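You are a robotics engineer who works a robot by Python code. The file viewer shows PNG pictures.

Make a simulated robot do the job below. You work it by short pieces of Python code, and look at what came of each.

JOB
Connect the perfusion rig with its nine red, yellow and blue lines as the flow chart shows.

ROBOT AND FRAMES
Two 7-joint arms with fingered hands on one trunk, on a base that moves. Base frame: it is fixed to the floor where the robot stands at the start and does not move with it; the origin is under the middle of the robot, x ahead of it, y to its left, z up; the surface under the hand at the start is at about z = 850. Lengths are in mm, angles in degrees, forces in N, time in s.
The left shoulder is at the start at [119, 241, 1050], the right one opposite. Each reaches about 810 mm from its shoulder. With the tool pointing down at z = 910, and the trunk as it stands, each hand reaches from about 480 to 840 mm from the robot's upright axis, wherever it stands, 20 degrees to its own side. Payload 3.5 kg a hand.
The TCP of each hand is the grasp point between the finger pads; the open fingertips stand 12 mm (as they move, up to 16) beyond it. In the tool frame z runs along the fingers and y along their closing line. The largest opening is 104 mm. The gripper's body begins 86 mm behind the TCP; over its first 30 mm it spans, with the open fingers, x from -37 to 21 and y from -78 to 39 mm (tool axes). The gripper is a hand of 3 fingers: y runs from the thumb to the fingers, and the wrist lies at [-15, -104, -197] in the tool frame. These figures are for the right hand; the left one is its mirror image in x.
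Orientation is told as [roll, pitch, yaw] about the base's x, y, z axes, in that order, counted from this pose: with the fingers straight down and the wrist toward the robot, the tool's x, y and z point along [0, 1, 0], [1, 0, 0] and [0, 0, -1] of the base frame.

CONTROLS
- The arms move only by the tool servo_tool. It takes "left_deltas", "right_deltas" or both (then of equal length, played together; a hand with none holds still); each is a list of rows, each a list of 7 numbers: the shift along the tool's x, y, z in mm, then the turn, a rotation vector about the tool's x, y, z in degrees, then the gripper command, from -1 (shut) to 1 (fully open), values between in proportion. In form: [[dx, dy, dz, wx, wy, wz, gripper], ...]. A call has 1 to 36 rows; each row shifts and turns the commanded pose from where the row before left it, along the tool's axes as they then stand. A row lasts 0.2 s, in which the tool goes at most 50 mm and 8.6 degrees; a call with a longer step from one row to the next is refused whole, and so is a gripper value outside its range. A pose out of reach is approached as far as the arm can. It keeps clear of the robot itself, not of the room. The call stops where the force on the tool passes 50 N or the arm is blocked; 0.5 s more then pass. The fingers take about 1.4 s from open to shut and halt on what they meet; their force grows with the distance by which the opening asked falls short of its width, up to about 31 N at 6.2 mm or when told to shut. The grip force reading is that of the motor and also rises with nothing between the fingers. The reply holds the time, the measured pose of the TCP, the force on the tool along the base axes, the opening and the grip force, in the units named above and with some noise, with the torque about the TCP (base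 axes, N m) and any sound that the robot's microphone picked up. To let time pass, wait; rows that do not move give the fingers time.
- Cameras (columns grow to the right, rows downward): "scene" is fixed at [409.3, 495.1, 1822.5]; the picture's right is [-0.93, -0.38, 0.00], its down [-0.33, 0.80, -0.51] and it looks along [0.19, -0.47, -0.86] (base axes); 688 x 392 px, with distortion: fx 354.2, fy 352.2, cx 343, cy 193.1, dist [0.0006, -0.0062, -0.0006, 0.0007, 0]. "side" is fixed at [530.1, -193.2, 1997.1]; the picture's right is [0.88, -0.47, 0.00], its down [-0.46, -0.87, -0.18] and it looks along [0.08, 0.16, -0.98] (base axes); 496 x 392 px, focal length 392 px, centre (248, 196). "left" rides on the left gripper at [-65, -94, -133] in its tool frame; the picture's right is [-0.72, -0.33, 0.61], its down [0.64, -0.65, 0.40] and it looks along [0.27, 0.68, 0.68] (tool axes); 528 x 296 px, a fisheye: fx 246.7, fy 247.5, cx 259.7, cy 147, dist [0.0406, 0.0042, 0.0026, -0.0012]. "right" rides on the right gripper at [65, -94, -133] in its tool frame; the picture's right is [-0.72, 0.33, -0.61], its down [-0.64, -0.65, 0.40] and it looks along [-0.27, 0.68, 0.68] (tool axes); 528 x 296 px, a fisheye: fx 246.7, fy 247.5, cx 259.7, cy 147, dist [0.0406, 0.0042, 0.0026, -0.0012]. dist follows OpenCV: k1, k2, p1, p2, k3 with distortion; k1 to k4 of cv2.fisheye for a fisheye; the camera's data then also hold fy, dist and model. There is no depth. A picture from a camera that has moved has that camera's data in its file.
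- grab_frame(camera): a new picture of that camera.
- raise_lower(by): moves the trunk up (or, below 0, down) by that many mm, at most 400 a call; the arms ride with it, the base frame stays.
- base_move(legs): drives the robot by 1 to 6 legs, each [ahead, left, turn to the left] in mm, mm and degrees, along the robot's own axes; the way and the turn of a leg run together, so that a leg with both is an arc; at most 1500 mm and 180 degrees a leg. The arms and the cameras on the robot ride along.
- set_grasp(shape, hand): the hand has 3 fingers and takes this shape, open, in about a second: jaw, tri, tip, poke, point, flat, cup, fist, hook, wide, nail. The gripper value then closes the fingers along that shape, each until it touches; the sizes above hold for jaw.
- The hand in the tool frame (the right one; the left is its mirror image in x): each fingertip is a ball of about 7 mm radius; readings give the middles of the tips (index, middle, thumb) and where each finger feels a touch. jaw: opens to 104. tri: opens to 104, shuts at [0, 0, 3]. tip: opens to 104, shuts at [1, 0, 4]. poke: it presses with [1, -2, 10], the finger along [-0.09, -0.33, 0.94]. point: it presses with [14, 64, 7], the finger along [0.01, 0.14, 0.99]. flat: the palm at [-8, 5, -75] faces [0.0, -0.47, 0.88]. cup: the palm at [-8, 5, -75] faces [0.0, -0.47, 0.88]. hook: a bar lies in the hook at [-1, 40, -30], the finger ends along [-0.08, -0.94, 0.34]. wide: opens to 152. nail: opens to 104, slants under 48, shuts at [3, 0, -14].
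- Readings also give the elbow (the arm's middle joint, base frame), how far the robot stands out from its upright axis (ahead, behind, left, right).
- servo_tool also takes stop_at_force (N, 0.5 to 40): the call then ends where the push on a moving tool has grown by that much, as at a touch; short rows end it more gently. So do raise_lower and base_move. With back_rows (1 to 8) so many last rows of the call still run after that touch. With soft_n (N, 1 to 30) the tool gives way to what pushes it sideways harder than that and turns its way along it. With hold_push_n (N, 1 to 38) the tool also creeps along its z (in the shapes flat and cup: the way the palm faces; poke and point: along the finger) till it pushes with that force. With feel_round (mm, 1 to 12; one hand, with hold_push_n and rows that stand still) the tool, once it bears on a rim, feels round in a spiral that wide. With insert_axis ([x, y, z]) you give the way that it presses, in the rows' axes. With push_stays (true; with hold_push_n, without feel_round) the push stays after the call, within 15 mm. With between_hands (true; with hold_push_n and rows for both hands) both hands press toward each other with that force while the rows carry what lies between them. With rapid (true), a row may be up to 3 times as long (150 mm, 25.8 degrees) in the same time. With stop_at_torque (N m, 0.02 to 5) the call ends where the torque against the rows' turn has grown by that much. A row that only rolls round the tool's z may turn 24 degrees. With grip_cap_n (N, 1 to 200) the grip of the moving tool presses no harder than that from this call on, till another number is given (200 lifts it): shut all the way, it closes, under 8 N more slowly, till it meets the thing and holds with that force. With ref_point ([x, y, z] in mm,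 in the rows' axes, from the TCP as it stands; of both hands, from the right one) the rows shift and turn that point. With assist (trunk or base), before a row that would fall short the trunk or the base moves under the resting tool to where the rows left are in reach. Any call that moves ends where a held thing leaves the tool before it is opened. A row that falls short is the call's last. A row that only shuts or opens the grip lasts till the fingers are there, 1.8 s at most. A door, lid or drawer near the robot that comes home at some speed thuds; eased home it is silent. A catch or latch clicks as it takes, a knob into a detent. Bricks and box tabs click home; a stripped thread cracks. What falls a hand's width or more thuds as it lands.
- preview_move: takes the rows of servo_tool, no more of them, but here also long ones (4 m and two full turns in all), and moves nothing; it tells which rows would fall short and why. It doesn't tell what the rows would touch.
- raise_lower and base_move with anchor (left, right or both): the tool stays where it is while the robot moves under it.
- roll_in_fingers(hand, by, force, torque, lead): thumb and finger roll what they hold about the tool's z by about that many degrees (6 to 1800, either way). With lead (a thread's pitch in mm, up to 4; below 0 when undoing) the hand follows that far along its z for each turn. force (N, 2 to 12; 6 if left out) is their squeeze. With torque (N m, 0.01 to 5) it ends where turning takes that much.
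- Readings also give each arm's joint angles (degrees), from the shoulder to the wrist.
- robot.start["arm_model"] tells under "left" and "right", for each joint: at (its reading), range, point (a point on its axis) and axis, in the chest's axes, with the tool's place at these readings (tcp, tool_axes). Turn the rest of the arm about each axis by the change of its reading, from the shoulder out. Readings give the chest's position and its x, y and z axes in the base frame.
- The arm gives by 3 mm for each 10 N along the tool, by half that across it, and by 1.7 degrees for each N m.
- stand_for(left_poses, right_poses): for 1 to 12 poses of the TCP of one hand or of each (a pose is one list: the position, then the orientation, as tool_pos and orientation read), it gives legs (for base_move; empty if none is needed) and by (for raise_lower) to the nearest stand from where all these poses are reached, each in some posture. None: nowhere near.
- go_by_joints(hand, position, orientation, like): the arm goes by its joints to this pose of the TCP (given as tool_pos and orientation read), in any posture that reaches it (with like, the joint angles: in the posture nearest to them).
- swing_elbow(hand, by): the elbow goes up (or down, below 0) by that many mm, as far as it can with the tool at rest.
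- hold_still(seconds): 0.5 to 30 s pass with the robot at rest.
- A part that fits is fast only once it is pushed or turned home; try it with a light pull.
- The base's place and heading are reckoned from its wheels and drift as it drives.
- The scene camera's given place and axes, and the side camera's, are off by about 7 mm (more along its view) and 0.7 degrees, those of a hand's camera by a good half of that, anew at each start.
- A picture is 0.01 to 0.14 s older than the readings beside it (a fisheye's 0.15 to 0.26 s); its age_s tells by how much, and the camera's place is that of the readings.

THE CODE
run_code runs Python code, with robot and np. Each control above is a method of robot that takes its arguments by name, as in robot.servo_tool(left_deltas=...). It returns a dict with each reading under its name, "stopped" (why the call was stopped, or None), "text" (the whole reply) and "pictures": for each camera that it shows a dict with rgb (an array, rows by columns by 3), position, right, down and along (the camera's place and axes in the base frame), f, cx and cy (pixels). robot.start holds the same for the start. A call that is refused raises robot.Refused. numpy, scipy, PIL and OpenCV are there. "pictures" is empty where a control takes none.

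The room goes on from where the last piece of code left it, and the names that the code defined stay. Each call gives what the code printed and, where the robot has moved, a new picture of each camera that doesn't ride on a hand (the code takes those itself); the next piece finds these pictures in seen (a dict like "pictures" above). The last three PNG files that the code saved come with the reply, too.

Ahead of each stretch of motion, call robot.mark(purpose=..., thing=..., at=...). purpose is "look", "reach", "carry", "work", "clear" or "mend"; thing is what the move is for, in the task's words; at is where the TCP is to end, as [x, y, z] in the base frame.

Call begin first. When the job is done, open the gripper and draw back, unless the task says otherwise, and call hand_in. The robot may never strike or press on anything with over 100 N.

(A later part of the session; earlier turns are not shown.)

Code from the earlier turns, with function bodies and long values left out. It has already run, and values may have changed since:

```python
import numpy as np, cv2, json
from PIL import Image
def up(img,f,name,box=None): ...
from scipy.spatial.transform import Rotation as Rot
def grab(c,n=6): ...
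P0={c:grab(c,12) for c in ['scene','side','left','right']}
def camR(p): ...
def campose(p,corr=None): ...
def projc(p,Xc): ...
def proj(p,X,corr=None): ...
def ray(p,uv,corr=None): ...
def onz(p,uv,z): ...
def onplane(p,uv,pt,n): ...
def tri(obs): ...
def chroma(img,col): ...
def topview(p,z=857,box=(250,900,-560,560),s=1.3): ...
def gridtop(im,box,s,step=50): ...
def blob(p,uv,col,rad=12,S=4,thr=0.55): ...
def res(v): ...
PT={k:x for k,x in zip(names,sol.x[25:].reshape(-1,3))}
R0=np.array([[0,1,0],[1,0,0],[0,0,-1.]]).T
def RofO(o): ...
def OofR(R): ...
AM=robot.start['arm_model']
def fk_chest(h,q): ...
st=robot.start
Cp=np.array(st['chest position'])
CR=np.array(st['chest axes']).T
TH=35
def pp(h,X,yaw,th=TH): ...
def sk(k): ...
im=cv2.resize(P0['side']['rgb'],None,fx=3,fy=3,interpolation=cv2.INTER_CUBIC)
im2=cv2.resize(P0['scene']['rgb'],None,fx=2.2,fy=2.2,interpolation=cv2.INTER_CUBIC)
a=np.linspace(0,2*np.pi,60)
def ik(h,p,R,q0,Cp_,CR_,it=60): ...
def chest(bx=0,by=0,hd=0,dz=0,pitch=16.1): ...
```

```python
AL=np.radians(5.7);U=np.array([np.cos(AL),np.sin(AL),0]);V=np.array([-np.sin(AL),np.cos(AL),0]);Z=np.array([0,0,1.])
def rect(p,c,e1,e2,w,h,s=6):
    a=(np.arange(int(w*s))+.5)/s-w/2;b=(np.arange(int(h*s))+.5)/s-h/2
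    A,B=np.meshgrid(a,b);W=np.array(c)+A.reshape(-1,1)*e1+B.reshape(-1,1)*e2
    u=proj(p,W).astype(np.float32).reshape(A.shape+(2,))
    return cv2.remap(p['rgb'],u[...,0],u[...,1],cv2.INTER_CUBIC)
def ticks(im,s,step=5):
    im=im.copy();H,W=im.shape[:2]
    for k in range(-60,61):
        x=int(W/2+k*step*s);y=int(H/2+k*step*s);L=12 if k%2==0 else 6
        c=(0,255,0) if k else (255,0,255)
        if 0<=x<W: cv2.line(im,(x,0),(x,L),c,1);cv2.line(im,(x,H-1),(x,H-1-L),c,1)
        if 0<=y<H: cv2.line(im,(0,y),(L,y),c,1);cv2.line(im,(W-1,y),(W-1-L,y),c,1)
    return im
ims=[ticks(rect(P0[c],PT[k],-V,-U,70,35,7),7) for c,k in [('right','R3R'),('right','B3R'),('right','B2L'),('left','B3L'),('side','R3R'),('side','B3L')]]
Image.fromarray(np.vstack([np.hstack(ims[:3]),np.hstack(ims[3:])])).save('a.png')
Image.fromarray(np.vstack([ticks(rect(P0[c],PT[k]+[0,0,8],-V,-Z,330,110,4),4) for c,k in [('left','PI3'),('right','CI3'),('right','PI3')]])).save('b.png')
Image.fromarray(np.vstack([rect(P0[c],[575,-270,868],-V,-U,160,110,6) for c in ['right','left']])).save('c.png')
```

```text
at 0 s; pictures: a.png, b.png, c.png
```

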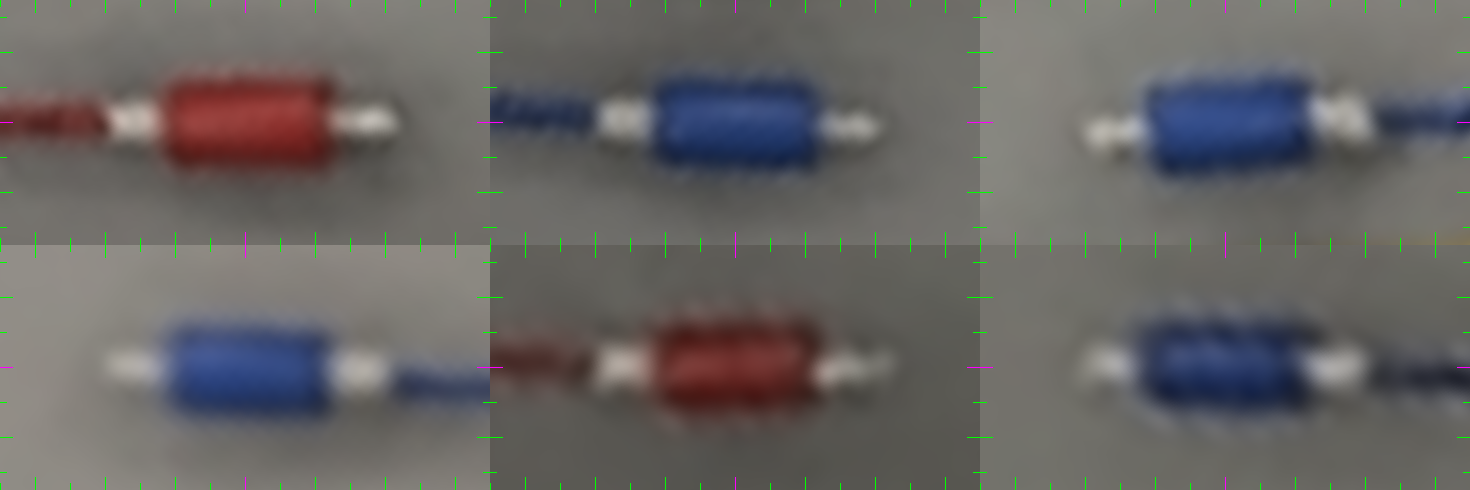

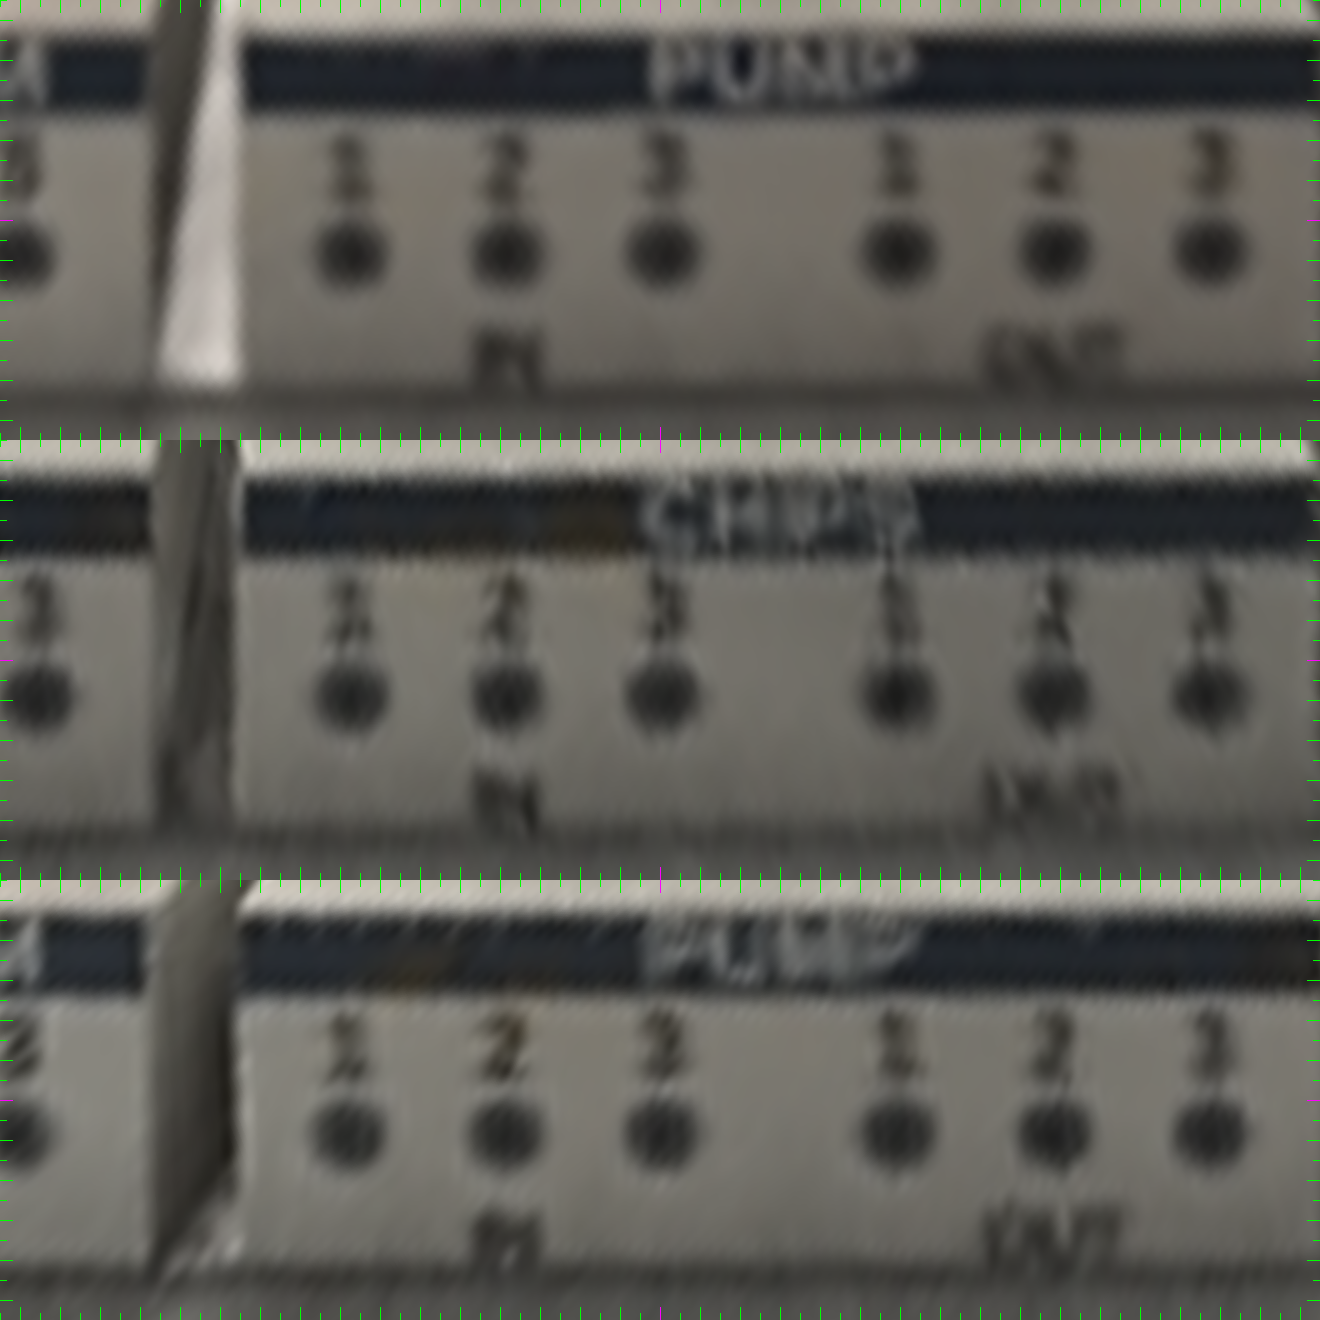

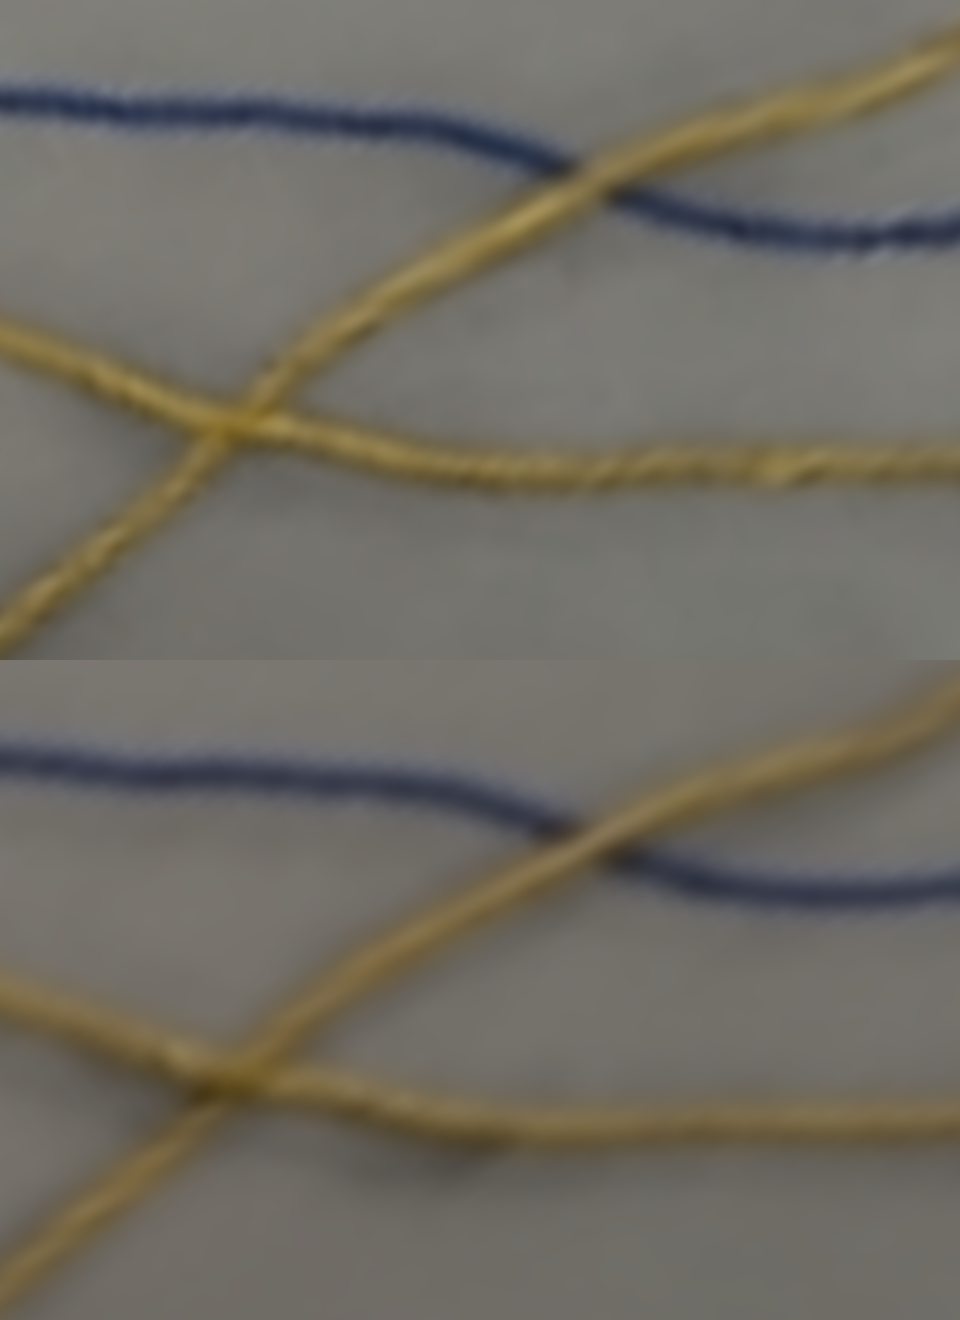

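```python
for dz in [0,120,230]:
    for h in ['left','right']:
        q,e,mg,pts=ik(h,st[h+'_tool_pos'],R0,st[h+'_joint angles'],*chest(dz=dz),40);print(dz,h,q.round(),round(e,1),round(mg))
LAST=dict(st)
def show(r,keys=('tool_pos','orientation','wrist_force','grip_width','grasp_force')):
    global LAST
    LAST={**LAST,**{k:v for k,v in r.items() if k!='pictures'}}
    print('t',r.get('t'),'stopped:',r.get('stopped'))
    for h in ['left','right']:
        print(' ',h,[r.get(h+'_'+k) for k in keys])
    ex={k:v for k,v in r.items() if k not in st and k!='pictures'}
    if ex: print('  extra',ex)
def W(u,v,z=0): return u*U+v*V+z*Z
def uvz(X): X=np.array(X,float); return np.array([X@U,X@V,X[2]])
tgt=W(110,25);print(tgt)
robot.mark(purpose='reach',thing='yellow line nearest the rig',at=PT['Y1L'].tolist())
# one arc: chord in the mid-heading frame
a=np.radians(2.85);d=Rot.from_euler('z',-a).apply(tgt-[-0.9,2.8,0])
r=robot.base_move(legs=[[float(d[0]),float(d[1]),5.6]]);print(r['text'])
```

```text
0 left [ 157.   43.  -76.   99.  105. -111.   60.] 0.0 4
0 right [ 153.   27.  -81.   63.   92. -106.   37.] 0.0 9
120 left [ 145.   53.  -76.  125.  100. -102.   72.] 0.0 13
120 right [142.  41. -81.  95.  90. -98.  53.] 0.0 17
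230 left [132.  60. -80. 141.  86. -94.  81.] 0.0 3
230 right [130.  49. -83. 112.  81. -91.  63.] 0.0 24
[106.97311895  35.80156172   0.        ]
t: 1.7
left_tool_pos: [510.8, 275.1, 1221.0]
left_orientation: [0.0, 0.0, 5.7]
left_wrist_force: [0.3, -1.5, -0.5]
left_ft_torque: [0.03, -0.02, 0.04]
left_grip_width: 103.8
left_grasp_force: 0.0
left_shape: jaw
left_fingertips: [[-5.8, 58.4, 3.2], [10.1, 58.5, 3.4], [0.2, -59.0, 2.3]]
left_joint angles: [151.9, 41.9, -69.0, 99.3, 101.8, -115.2, 61.3]
left_elbow: [346.4, 480.4, 1229.4]
right_tool_pos: [668.8, -113.1, 1263.4]
right_orientation: [0.0, 0.0, 5.7]
right_wrist_force: [-0.8, -0.7, -0.5]
right_ft_torque: [0.0, 0.01, 0.04]
right_grip_width: 103.6
right_grasp_force: 0.0
right_shape: jaw
right_fingertips: [[6.4, 58.7, 3.3], [-11.4, 59.1, 3.5], [0.5, -59.4, 1.9]]
right_joint angles: [144.6, 24.8, -63.1, 63.6, 78.3, -115.2, 36.5]
right_elbow: [468.0, -277.9, 1238.1]
trunk travel left (down, up): [-150.0, 604.0]
robot x, y, heading: [105.8, 29.2, 5.6]
stands out: [623.0, 240.0, 495.0, 420.0]
chest position: [204.5, 40.9, 1055.8]
chest axes: [[0.9559, 0.0959, -0.2776], [-0.0997, 0.995, 0.0002], [0.2762, 0.0275, 0.9607]]
at 2 s; pictures: scene, side
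```

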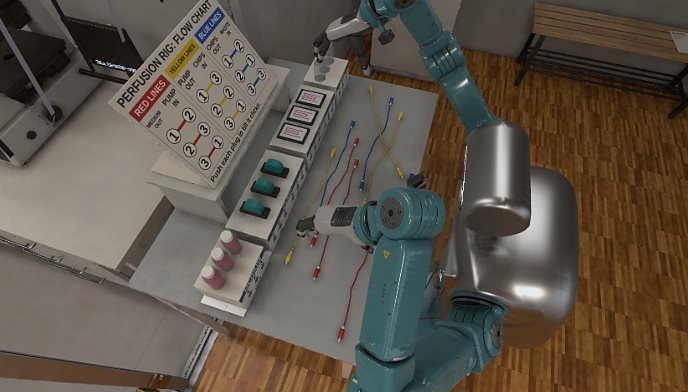

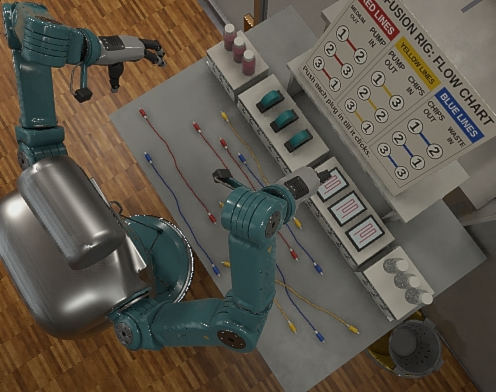

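```python
show(r)
P1={c:grab(c,4) for c in ['left','right']}
robot.mark(purpose='reach',thing='yellow line nearest the rig',at=PT['Y1L'].tolist())
r=robot.set_grasp(shape='tip',hand='left');r=robot.set_grasp(shape='tip',hand='right');show(r,('tool_pos','fingertips','grip_width'))
r=robot.raise_lower(by=200,anchor='both');print(r['text']);show(r)
P2={c:grab(c,4) for c in ['left','right','scene','side']}
up(np.vstack([P2['left']['rgb'],P2['right']['rgb']]),2.5,'c.png')
for c in ['left','right']: print(P1[c]['position'],P2[c]['position'])
```

```text
t 1.7 stopped: None
  left [[510.8, 275.1, 1221.0], [0.0, 0.0, 5.7], [0.3, -1.5, -0.5], 103.8, 0.0]
  right [[668.8, -113.1, 1263.4], [0.0, 0.0, 5.7], [-0.8, -0.7, -0.5], 103.6, 0.0]
t 3.7 stopped: None
  left [[510.7, 274.8, 1219.0], [[-0.1, 58.5, 2.4], [9.2, -4.5, -46.4], [0.1, -60.0, 2.2]], 97.9]
  right [[670.4, -112.8, 1263.1], [[-0.1, 57.5, 2.4], [-9.0, -3.3, -42.6], [0.5, -59.4, 1.9]], 97.9]
t: 7.6
left_tool_pos: [509.8, 274.4, 1219.1]
left_orientation: [0.0, 0.1, 5.7]
left_wrist_force: [0.5, -0.7, -0.5]
left_ft_torque: [0.0, -0.03, -0.01]
left_grip_width: 97.9
left_grasp_force: 0.1
left_shape: tip
left_fingertips: [[-0.1, 58.5, 2.4], [9.2, -4.5, -46.4], [0.1, -60.0, 2.2]]
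left_joint angles: [121.0, 54.6, -83.6, 125.8, 83.1, -91.5, 70.7]
left_elbow: [287.7, 521.8, 1342.1]
right_tool_pos: [670.8, -112.8, 1262.7]
right_orientation: [0.0, 0.1, 5.7]
right_wrist_force: [0.4, 0.2, 1.1]
right_ft_torque: [0.0, 0.0, -0.02]
right_grip_width: 97.7
right_grasp_force: 0.2
right_shape: tip
right_fingertips: [[-0.1, 57.5, 2.4], [-9.7, -4.4, -47.0], [0.2, -60.8, 2.3]]
right_joint angles: [109.7, 39.0, -70.5, 92.6, 72.9, -95.5, 49.8]
right_elbow: [441.1, -345.2, 1326.8]
trunk travel left (down, up): [-350.0, 404.0]
robot x, y, heading: [106.2, 29.3, 5.6]
stands out: [615.0, 240.0, 534.0, 483.0]
chest position: [139.2, 34.6, 1254.9]
chest axes: [[0.9908, 0.0994, -0.0915], [-0.0999, 0.995, 0.0], [0.0911, 0.0092, 0.9958]]
t 7.6 stopped: None
  left [[509.8, 274.4, 1219.1], [0.0, 0.1, 5.7], [0.5, -0.7, -0.5], 97.9, 0.1]
  right [[670.8, -112.8, 1262.7], [0.0, 0.1, 5.7], [0.4, 0.2, 1.1], 97.7, 0.2]
[ 424.   198.6 1352.5] [ 423.675  200.8   1351.525]
[ 568.7  -58.  1395.1] [ 568.3  -57.8 1397.4]
at 13 s; pictures: scene, side, c.png
```

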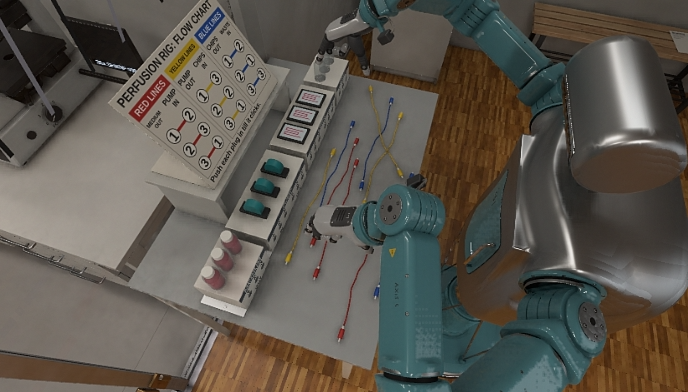

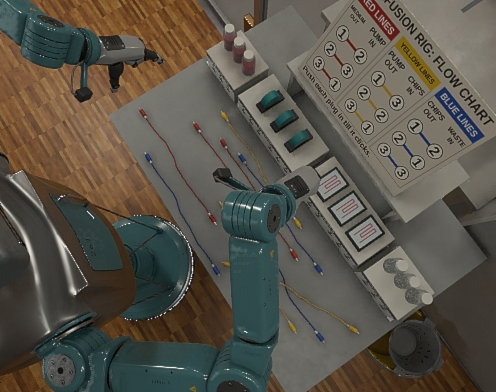

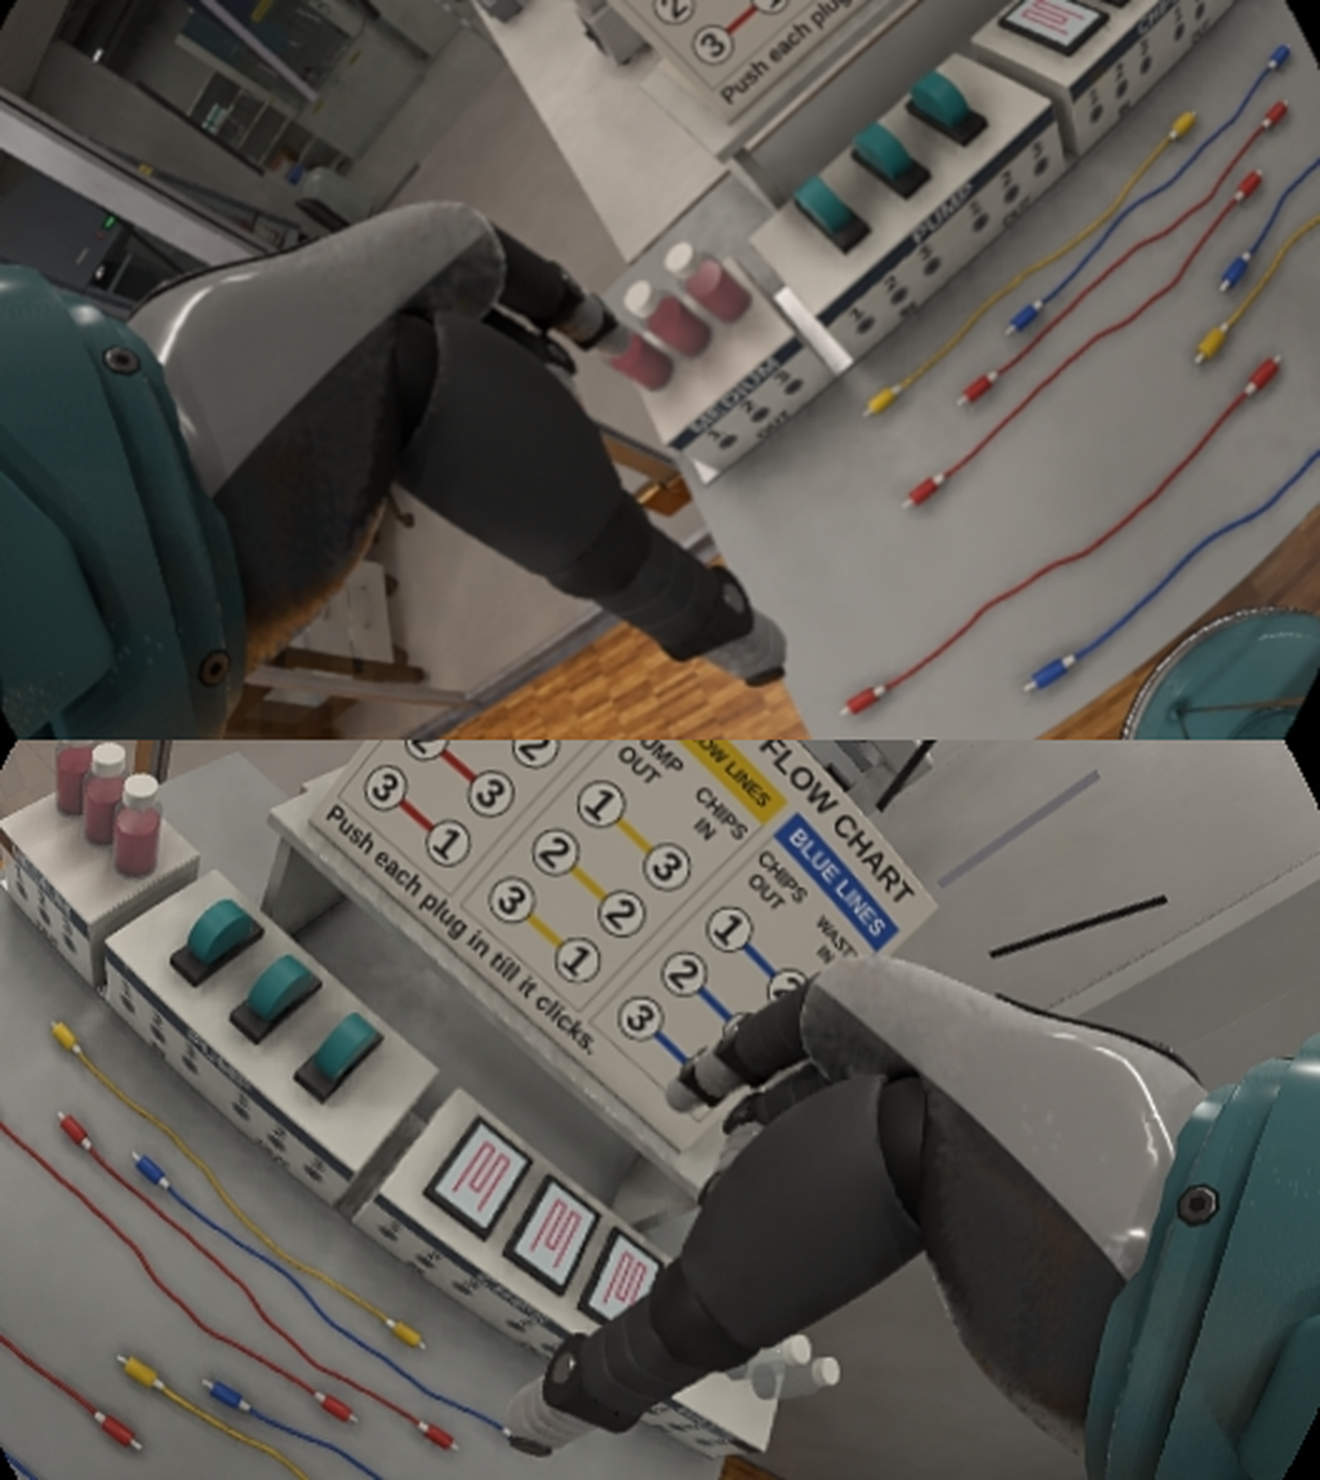

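```python
SV=dict(M1=297.2,M2=258.1,M3=219,PI1=136.5,PI2=97.4,PI3=58.3,PO1=-1,PO2=-40.1,PO3=-79.2,CI1=-158,CI2=-197,CI3=-236,CO1=-295,CO2=-334,CO3=-373,W1=-453,W2=-492,W3=-531)
def chest2(bu,bv):
    Rz=Rot.from_euler('z',5.7,degrees=True).as_matrix()
    return W(bu+33.4,bv,1255),Rz@Rot.from_euler('y',5.25,degrees=True).as_matrix()
def marg(h,X,yaw,bu,bv,th=35):
    q,e,mg,pts=ik(h,X,RofO([th if h=='left' else -th,0,yaw]),[60,50,-40,60,30,-30,0],*chest2(bu,bv),35)
    rg=np.array(AM['right']['range']);j=np.argmin(np.minimum(q-rg[:,0],rg[:,1]-q))
    return f'{mg:3.0f}/j{j+1}/q4={q[3]:3.0f}/e{pts[3,2]:4.0f}' if e<2 else '       --        '
for bu in [108,170]:
  print('bu',bu)
  for ln,a,b,bv in [('Y1','PO1','CI3',18),('R2','M3','PI1',18),('R2','M1','PI2',18),('R1','M2','PI3',18),('R3','M3','PI1',60),('Y3','PO2','CI2',-250),('Y2','PO3','CI1',-200),('B1','CO1','W2',-260),('B2','CO2','W1',-300),('B3','CO3','W3',-100)]:
    y=5.7 if ln!='Y3' else 38
    print(ln,a,b,bv,'|',marg('left',PT[ln+'L'],y,bu,bv),marg('right',PT[ln+'R'],y,bu,bv),'|',marg('left',W(738,SV[a],905),-84.3,bu,bv),marg('right',W(738,SV[b],905),95.7,bu,bv))
```

```text
bu 108
Y1 PO1 CI3 18 |  26/j2/q4= 65/e1054  31/j6/q4= 76/e1041 |  34/j2/q4= 60/e1116  62/j2/q4= 64/e1109
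R2 M3 PI1 18 |  19/j6/q4= 93/e 990  21/j6/q4= 98/e 995 |  60/j2/q4= 68/e1112  13/j2/q4= 37/e1134
R2 M1 PI2 18 |  19/j6/q4= 93/e 990  21/j6/q4= 98/e 995 |  60/j4/q4= 62/e1108  23/j2/q4= 49/e1123
R1 M2 PI3 18 |  19/j2/q4= 69/e1040  29/j6/q4= 97/e1029 |  62/j2/q4= 66/e1110  30/j2/q4= 57/e1117
R3 M3 PI1 60 |  19/j6/q4=123/e 963  18/j2/q4=111/e 955 |  57/j2/q4= 70/e1115  23/j2/q4= 50/e1122
Y3 PO2 CI2 -250 |        --          43/j4/q4=101/e1066 |  60/j2/q4= 68/e1112  28/j2/q4= 54/e1119
Y2 PO3 CI1 -200 |  18/j6/q4=103/e 962  18/j6/q4=119/e 967 |  53/j2/q4= 70/e1116  30/j2/q4= 56/e1117
B1 CO1 W2 -260 |  31/j6/q4= 87/e1034  21/j2/q4= 66/e1048 |  31/j2/q4= 58/e1117  61/j2/q4= 66/e1110
B2 CO2 W1 -300 |  18/j6/q4=103/e 969  19/j6/q4=107/e 972 |  31/j2/q4= 58/e1117  56/j2/q4= 70/e1115
B3 CO3 W3 -100 |  10/j4/q4=134/e 977  14/j2/q4=116/e 961 |        --                --        
bu 170
Y1 PO1 CI3 18 |  20/j6/q4= 84/e1009  24/j6/q4= 94/e1010 |  41/j2/q4= 82/e1092  59/j4/q4= 85/e1122
R2 M3 PI1 18 |  19/j6/q4=106/e 961  19/j6/q4=112/e 966 |  55/j4/q4= 89/e1124  24/j2/q4= 66/e1100
R2 M1 PI2 18 |  19/j6/q4=106/e 961  19/j6/q4=112/e 966 |  61/j4/q4= 83/e1119  31/j2/q4= 73/e1094
R1 M2 PI3 18 |  15/j6/q4= 85/e 993  23/j6/q4=111/e1017 |  58/j4/q4= 86/e1123  38/j2/q4= 79/e1092
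R3 M3 PI1 60 |  11/j4/q4=133/e 961  17/j2/q4=120/e 957 |  54/j4/q4= 90/e1121  32/j2/q4= 74/e1094
Y3 PO2 CI2 -250 |        --          29/j4/q4=115/e1070 |  56/j4/q4= 88/e1124  36/j2/q4= 77/e1092
Y2 PO3 CI1 -200 |  18/j2/q4=113/e 954  15/j4/q4=129/e 958 |  54/j4/q4= 90/e1114  38/j2/q4= 79/e1092
B1 CO1 W2 -260 |  24/j6/q4=103/e1015  17/j6/q4= 84/e1001 |  39/j2/q4= 80/e1092  57/j4/q4= 87/e1124
B2 CO2 W1 -300 |  20/j6/q4=114/e 952  20/j6/q4=119/e 953 |  39/j2/q4= 80/e1092  54/j4/q4= 90/e1120
B3 CO3 W3 -100 |   2/j4/q4=142/e 991  15/j2/q4=122/e 976 |        --          48/j6/q4= 56/e1109
at 13 s; pictures: none, as the robot has not moved
```

```python
HS=['left','right'];SG={'left':1,'right':-1}
def RH(h,yaw,th=TH,lean=0):
    # yaw: about z (base); th: tilt about the closing line; lean: about the plug axis
    return Rot.from_euler('z',yaw,degrees=True).as_matrix()@Rot.from_euler('y',lean,degrees=True).as_matrix()@Rot.from_euler('x',SG[h]*th,degrees=True).as_matrix()@R0
def G(w): return float(np.clip(w/52-1,-1,1))
CMD={h:dict(p=np.array(LAST[h+'_tool_pos']),R=RofO(LAST[h+'_orientation']),g=1.0) for h in HS}
def sync(h,r=None):
    r=r or LAST; CMD[h]['p']=np.array(r[h+'_tool_pos'],float);CMD[h]['R']=RofO(r[h+'_orientation'])
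def torows(h,poses):
    p,R=CMD[h]['p'],CMD[h]['R'];rows=[]
    for q,Q,g in poses:
        rows.append([*map(float,R.T@(q-p)),*map(float,np.degrees(Rot.from_matrix(R.T@Q).as_rotvec())),float(g)]);p,R=q,Q
    return rows
def ease(n,kind='io'):
    t=np.arange(1,n+1)/n
    if kind=='lin': return t
    if kind=='o': return np.sin(t*np.pi/2)
    if kind=='i': return 1-np.cos(t*np.pi/2)
    return 0.5*t+0.5*(1-np.cos(np.pi*t))/2
def bez(pts,t):
    pts=[np.array(p,float) for p in pts]
    while len(pts)>1: pts=[a*(1-t)+b*t for a,b in zip(pts[:-1],pts[1:])]
    return pts[0]
def ss(t,a=0,b=1): x=np.clip((t-a)/(b-a),0,1);return x*x*(3-2*x)
def lin(t,a=0,b=1): return float(np.clip((t-a)/(b-a),0,1))
def seg(start,p1,R1=None,g1=None,n=8,ctrl=(),kind='io',rw=(0,1),gw=(0,1)):
    p0,Ra,g0=start;R1=Ra if R1 is None else R1;g1=g0 if g1 is None else g1
    w=Rot.from_matrix(Ra.T@R1).as_rotvec()
    return [(bez([p0,*ctrl,p1],t),Ra@Rot.from_rotvec(w*lin(t,*rw)).as_matrix(),g0+(g1-g0)*lin(t,*gw)) for t in ease(n,kind)]
def cur(h): return (CMD[h]['p'].copy(),CMD[h]['R'].copy(),CMD[h]['g'])
def mk(L,R):
    kw={}
    if L and R:
        n=max(len(L),len(R));L=L+[L[-1]]*(n-len(L));R=R+[R[-1]]*(n-len(R))
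    if L: kw['left_deltas']=torows('left',L)
    if R: kw['right_deltas']=torows('right',R)
    return kw
def prev(L=None,R=None):
    kw=mk(L,R)
    for k,v in kw.items():
        v=np.array(v);print(k,len(v),'max step',np.linalg.norm(v[:,:3],axis=1).max().round(1),np.linalg.norm(v[:,3:6],axis=1).max().round(1))
    r=robot.preview_move(**kw);print(r['text']);return r
def go(L=None,R=None,quiet=False,resync=False,**opt):
    r=robot.servo_tool(**mk(L,R),**opt)
    for h,ps in (('left',L),('right',R)):
        if ps:
            CMD[h].update(p=ps[-1][0].copy(),R=ps[-1][1].copy(),g=ps[-1][2])
            if r['stopped'] or resync: sync(h,r)
    if not quiet: show(r)
    else: LAST.update({k:v for k,v in r.items() if k!='pictures'})
    return r
pl={'left':PT['Y1L'],'right':PT['Y1R']}
path={h:seg(cur(h),pl[h]-25*U+75*Z,RH(h,5.7),G(28),n=11,ctrl=[pl[h]-40*U+250*Z],rw=(0,.9),gw=(0,.8)) for h in HS}
_=prev(path['left'],path['right'])
```

```text
left_deltas 11 max step 36.3 4.5
right_deltas 11 max step 37.1 4.5
every row is in reach
left fingertips at the last pose, as now bent (base frame): [[715.0, 240.0, 947.0], [655.0, 214.0, 992.0], [598.0, 228.0, 947.0]]
right fingertips at the last pose, as now bent (base frame): [[751.0, -149.0, 948.0], [687.0, -135.0, 993.0], [633.0, -161.0, 948.0]]
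at 16 s; pictures: scene, side
```

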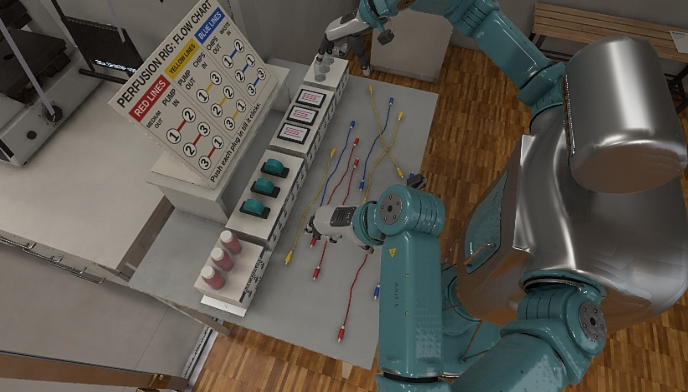

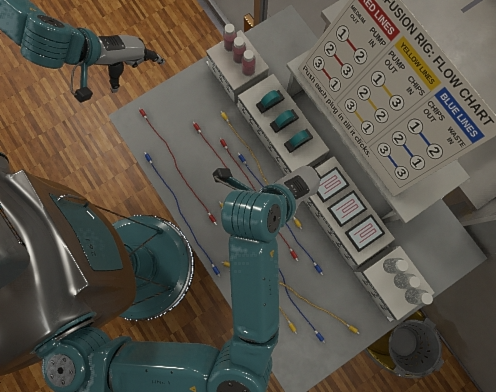

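```python
r=go(path['left'],path['right']);print(r['text'])
P3={c:grab(c,3) for c in ['left','right']}
up(np.vstack([P3['left']['rgb'],P3['right']['rgb']]),2.8,'c.png')
```

```text
t 20.3 stopped: None
  left [[659.0, 234.4, 949.0], [35.1, 0.0, 5.7], [0.1, 0.0, 0.7], 24.2, 0.1]
  right [[693.4, -153.4, 948.9], [-35.2, 0.1, 5.5], [-0.8, 0.2, -0.1], 24.5, 0.2]
  extra {"left joints allow a turn about the tool's z of": [100.0, -70.0], "right joints allow a turn about the tool's z of": [90.0, -110.0]}
t: 20.3
left_tool_pos: [659.0, 234.4, 949.0]
left_orientation: [35.1, 0.0, 5.7]
left_wrist_force: [0.1, 0.0, 0.7]
left_ft_torque: [-0.01, -0.01, 0.01]
left_grip_width: 24.2
left_grasp_force: 0.1
left_shape: tip
left_fingertips: [[-0.4, 20.4, 3.7], [8.8, -4.2, -47.5], [0.6, -20.9, 3.4]]
left_joint angles: [93.4, 11.3, -114.4, 81.7, 45.5, -86.3, 70.4]
left_elbow: [430.5, 337.8, 1235.4]
right_tool_pos: [693.4, -153.4, 948.9]
right_orientation: [-35.2, 0.1, 5.5]
right_wrist_force: [-0.8, 0.2, -0.1]
right_ft_torque: [-0.01, -0.02, 0.0]
right_grip_width: 24.5
right_grasp_force: 0.2
right_shape: tip
right_fingertips: [[-0.2, 19.6, 4.8], [-9.7, -4.4, -47.0], [0.0, -21.4, 2.5]]
right_joint angles: [84.3, 30.4, -100.5, 92.6, 31.8, -88.9, 59.9]
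right_elbow: [465.9, -303.1, 1194.8]
left joints allow a turn about the tool's z of: [100.0, -70.0]
right joints allow a turn about the tool's z of: [90.0, -110.0]
trunk travel left (down, up): [-350.0, 404.0]
robot x, y, heading: [106.2, 29.3, 5.6]
stands out: [615.0, 240.0, 346.0, 437.0]
chest position: [137.7, 34.3, 1256.4]
chest axes: [[0.9909, 0.0995, -0.0903], [-0.0999, 0.995, -0.0001], [0.0898, 0.0091, 0.9959]]
at 20 s; pictures: scene, side, c.png
```

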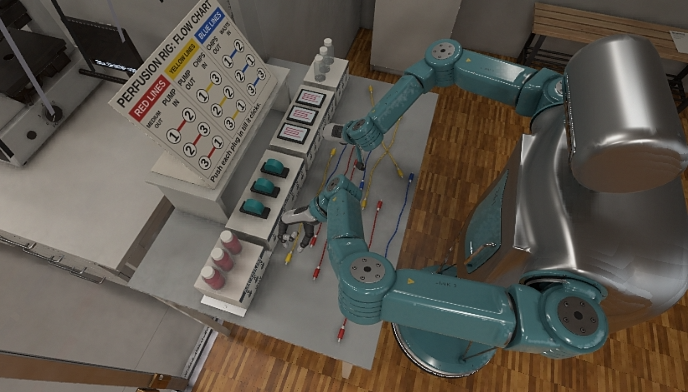

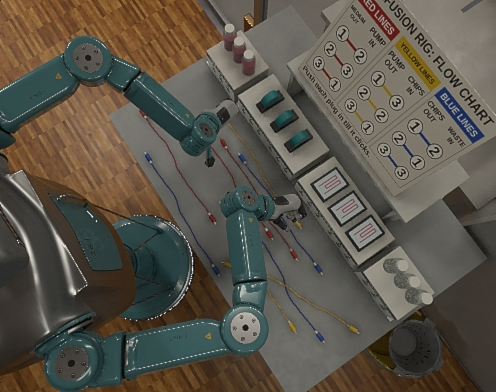

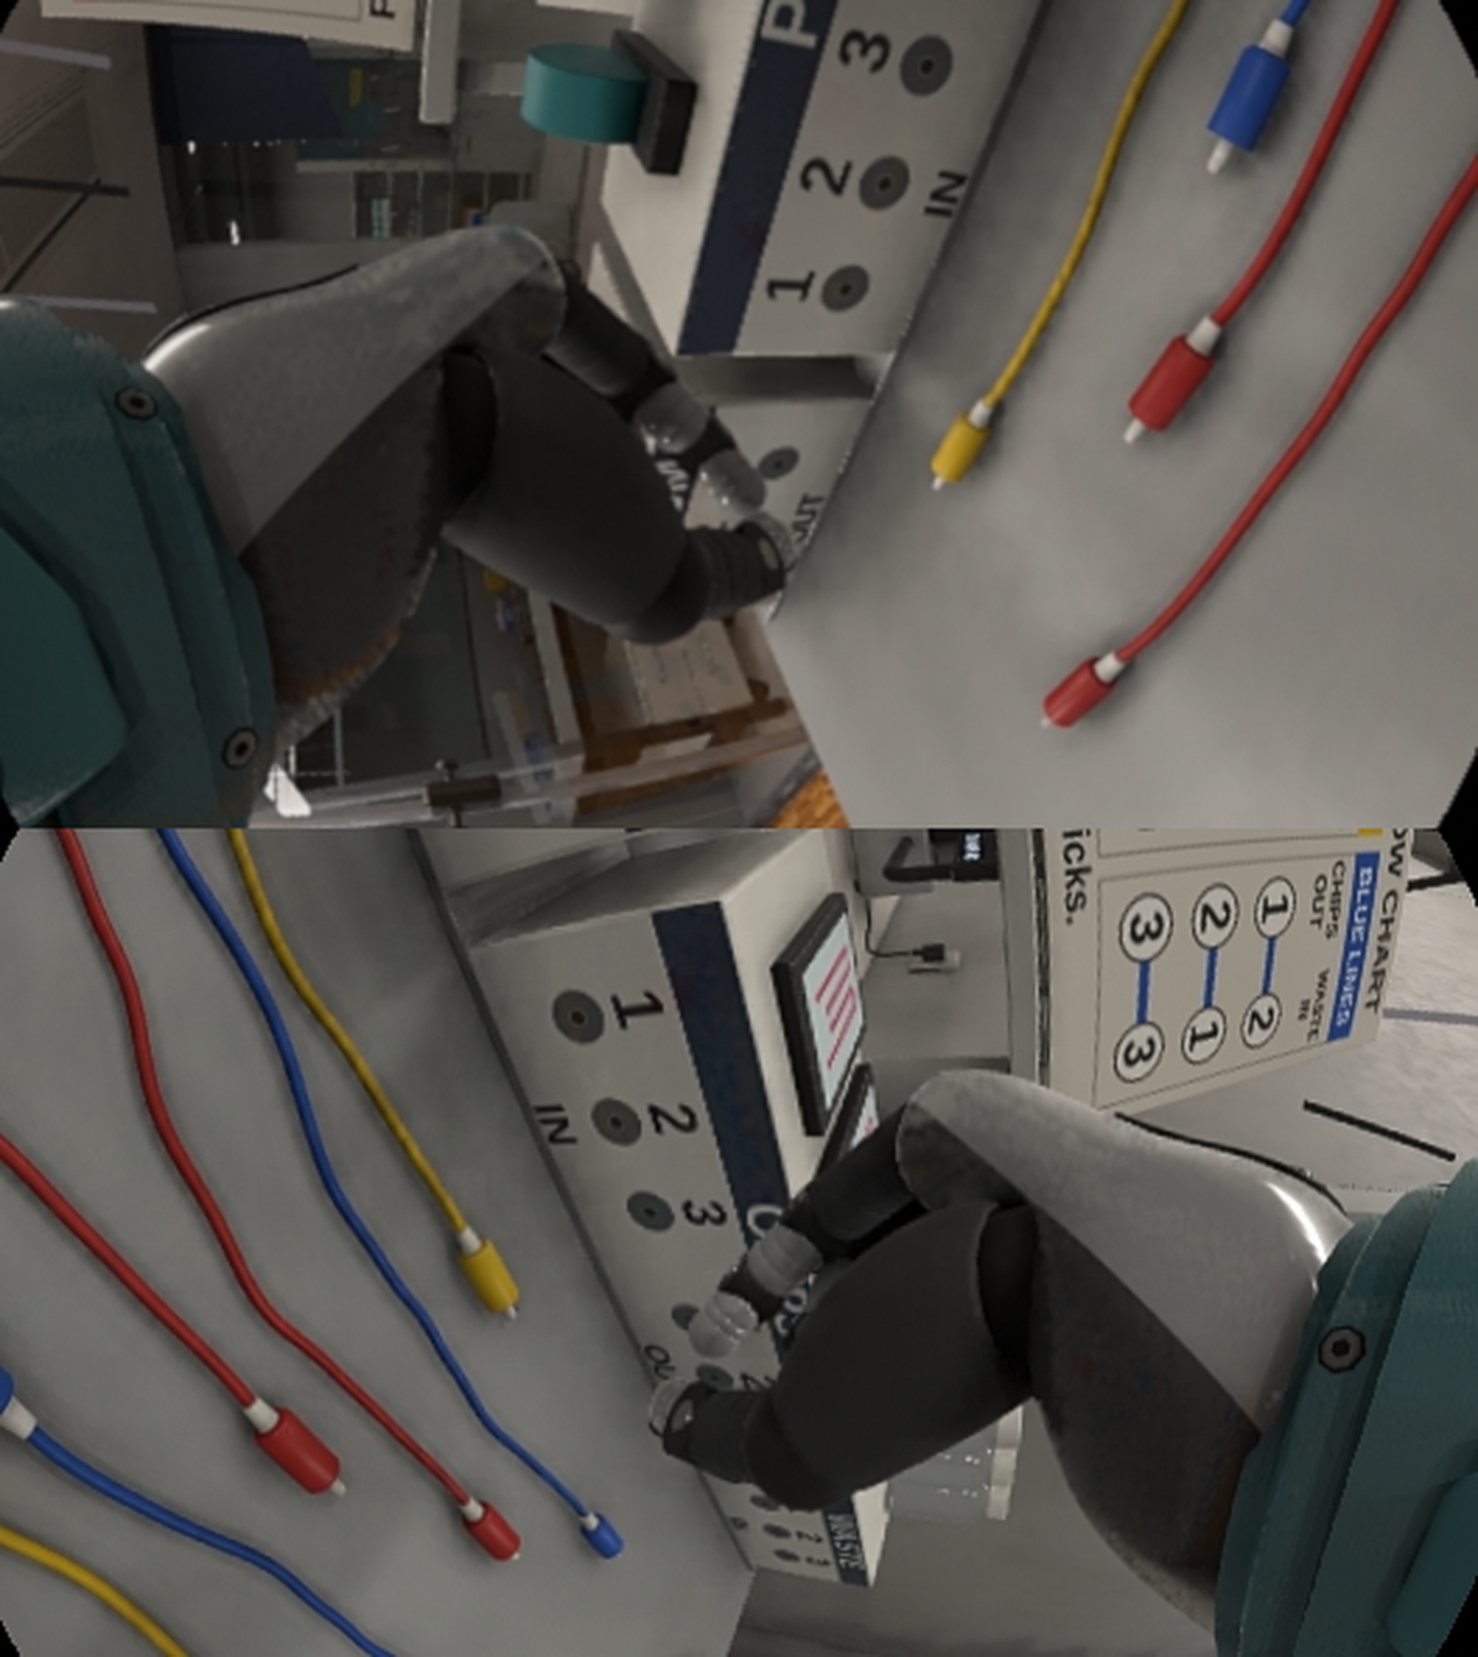

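```python
P3={c:grab(c,8) for c in ['left','right','scene','side']}
up(P3['left']['rgb'],7,'a.png',(220,100,450,270))
up(P3['right']['rgb'],7,'b.png',(70,100,300,280))
a=Image.fromarray(P3['scene']['rgb']).crop((265,170,365,280)).resize((700,770),Image.LANCZOS)
b=Image.fromarray(P3['side']['rgb']).crop((230,150,330,260)).resize((700,770),Image.LANCZOS)
Image.fromarray(np.hstack([np.array(a),np.array(b)])).save('c.png')
for h in HS: print(P3[h]['position'])
```

```text
[ 578.2   94.1 1019.5]
[ 585.2  -32.4 1020.5]
at 20 s; pictures: a.png, b.png, c.png
```

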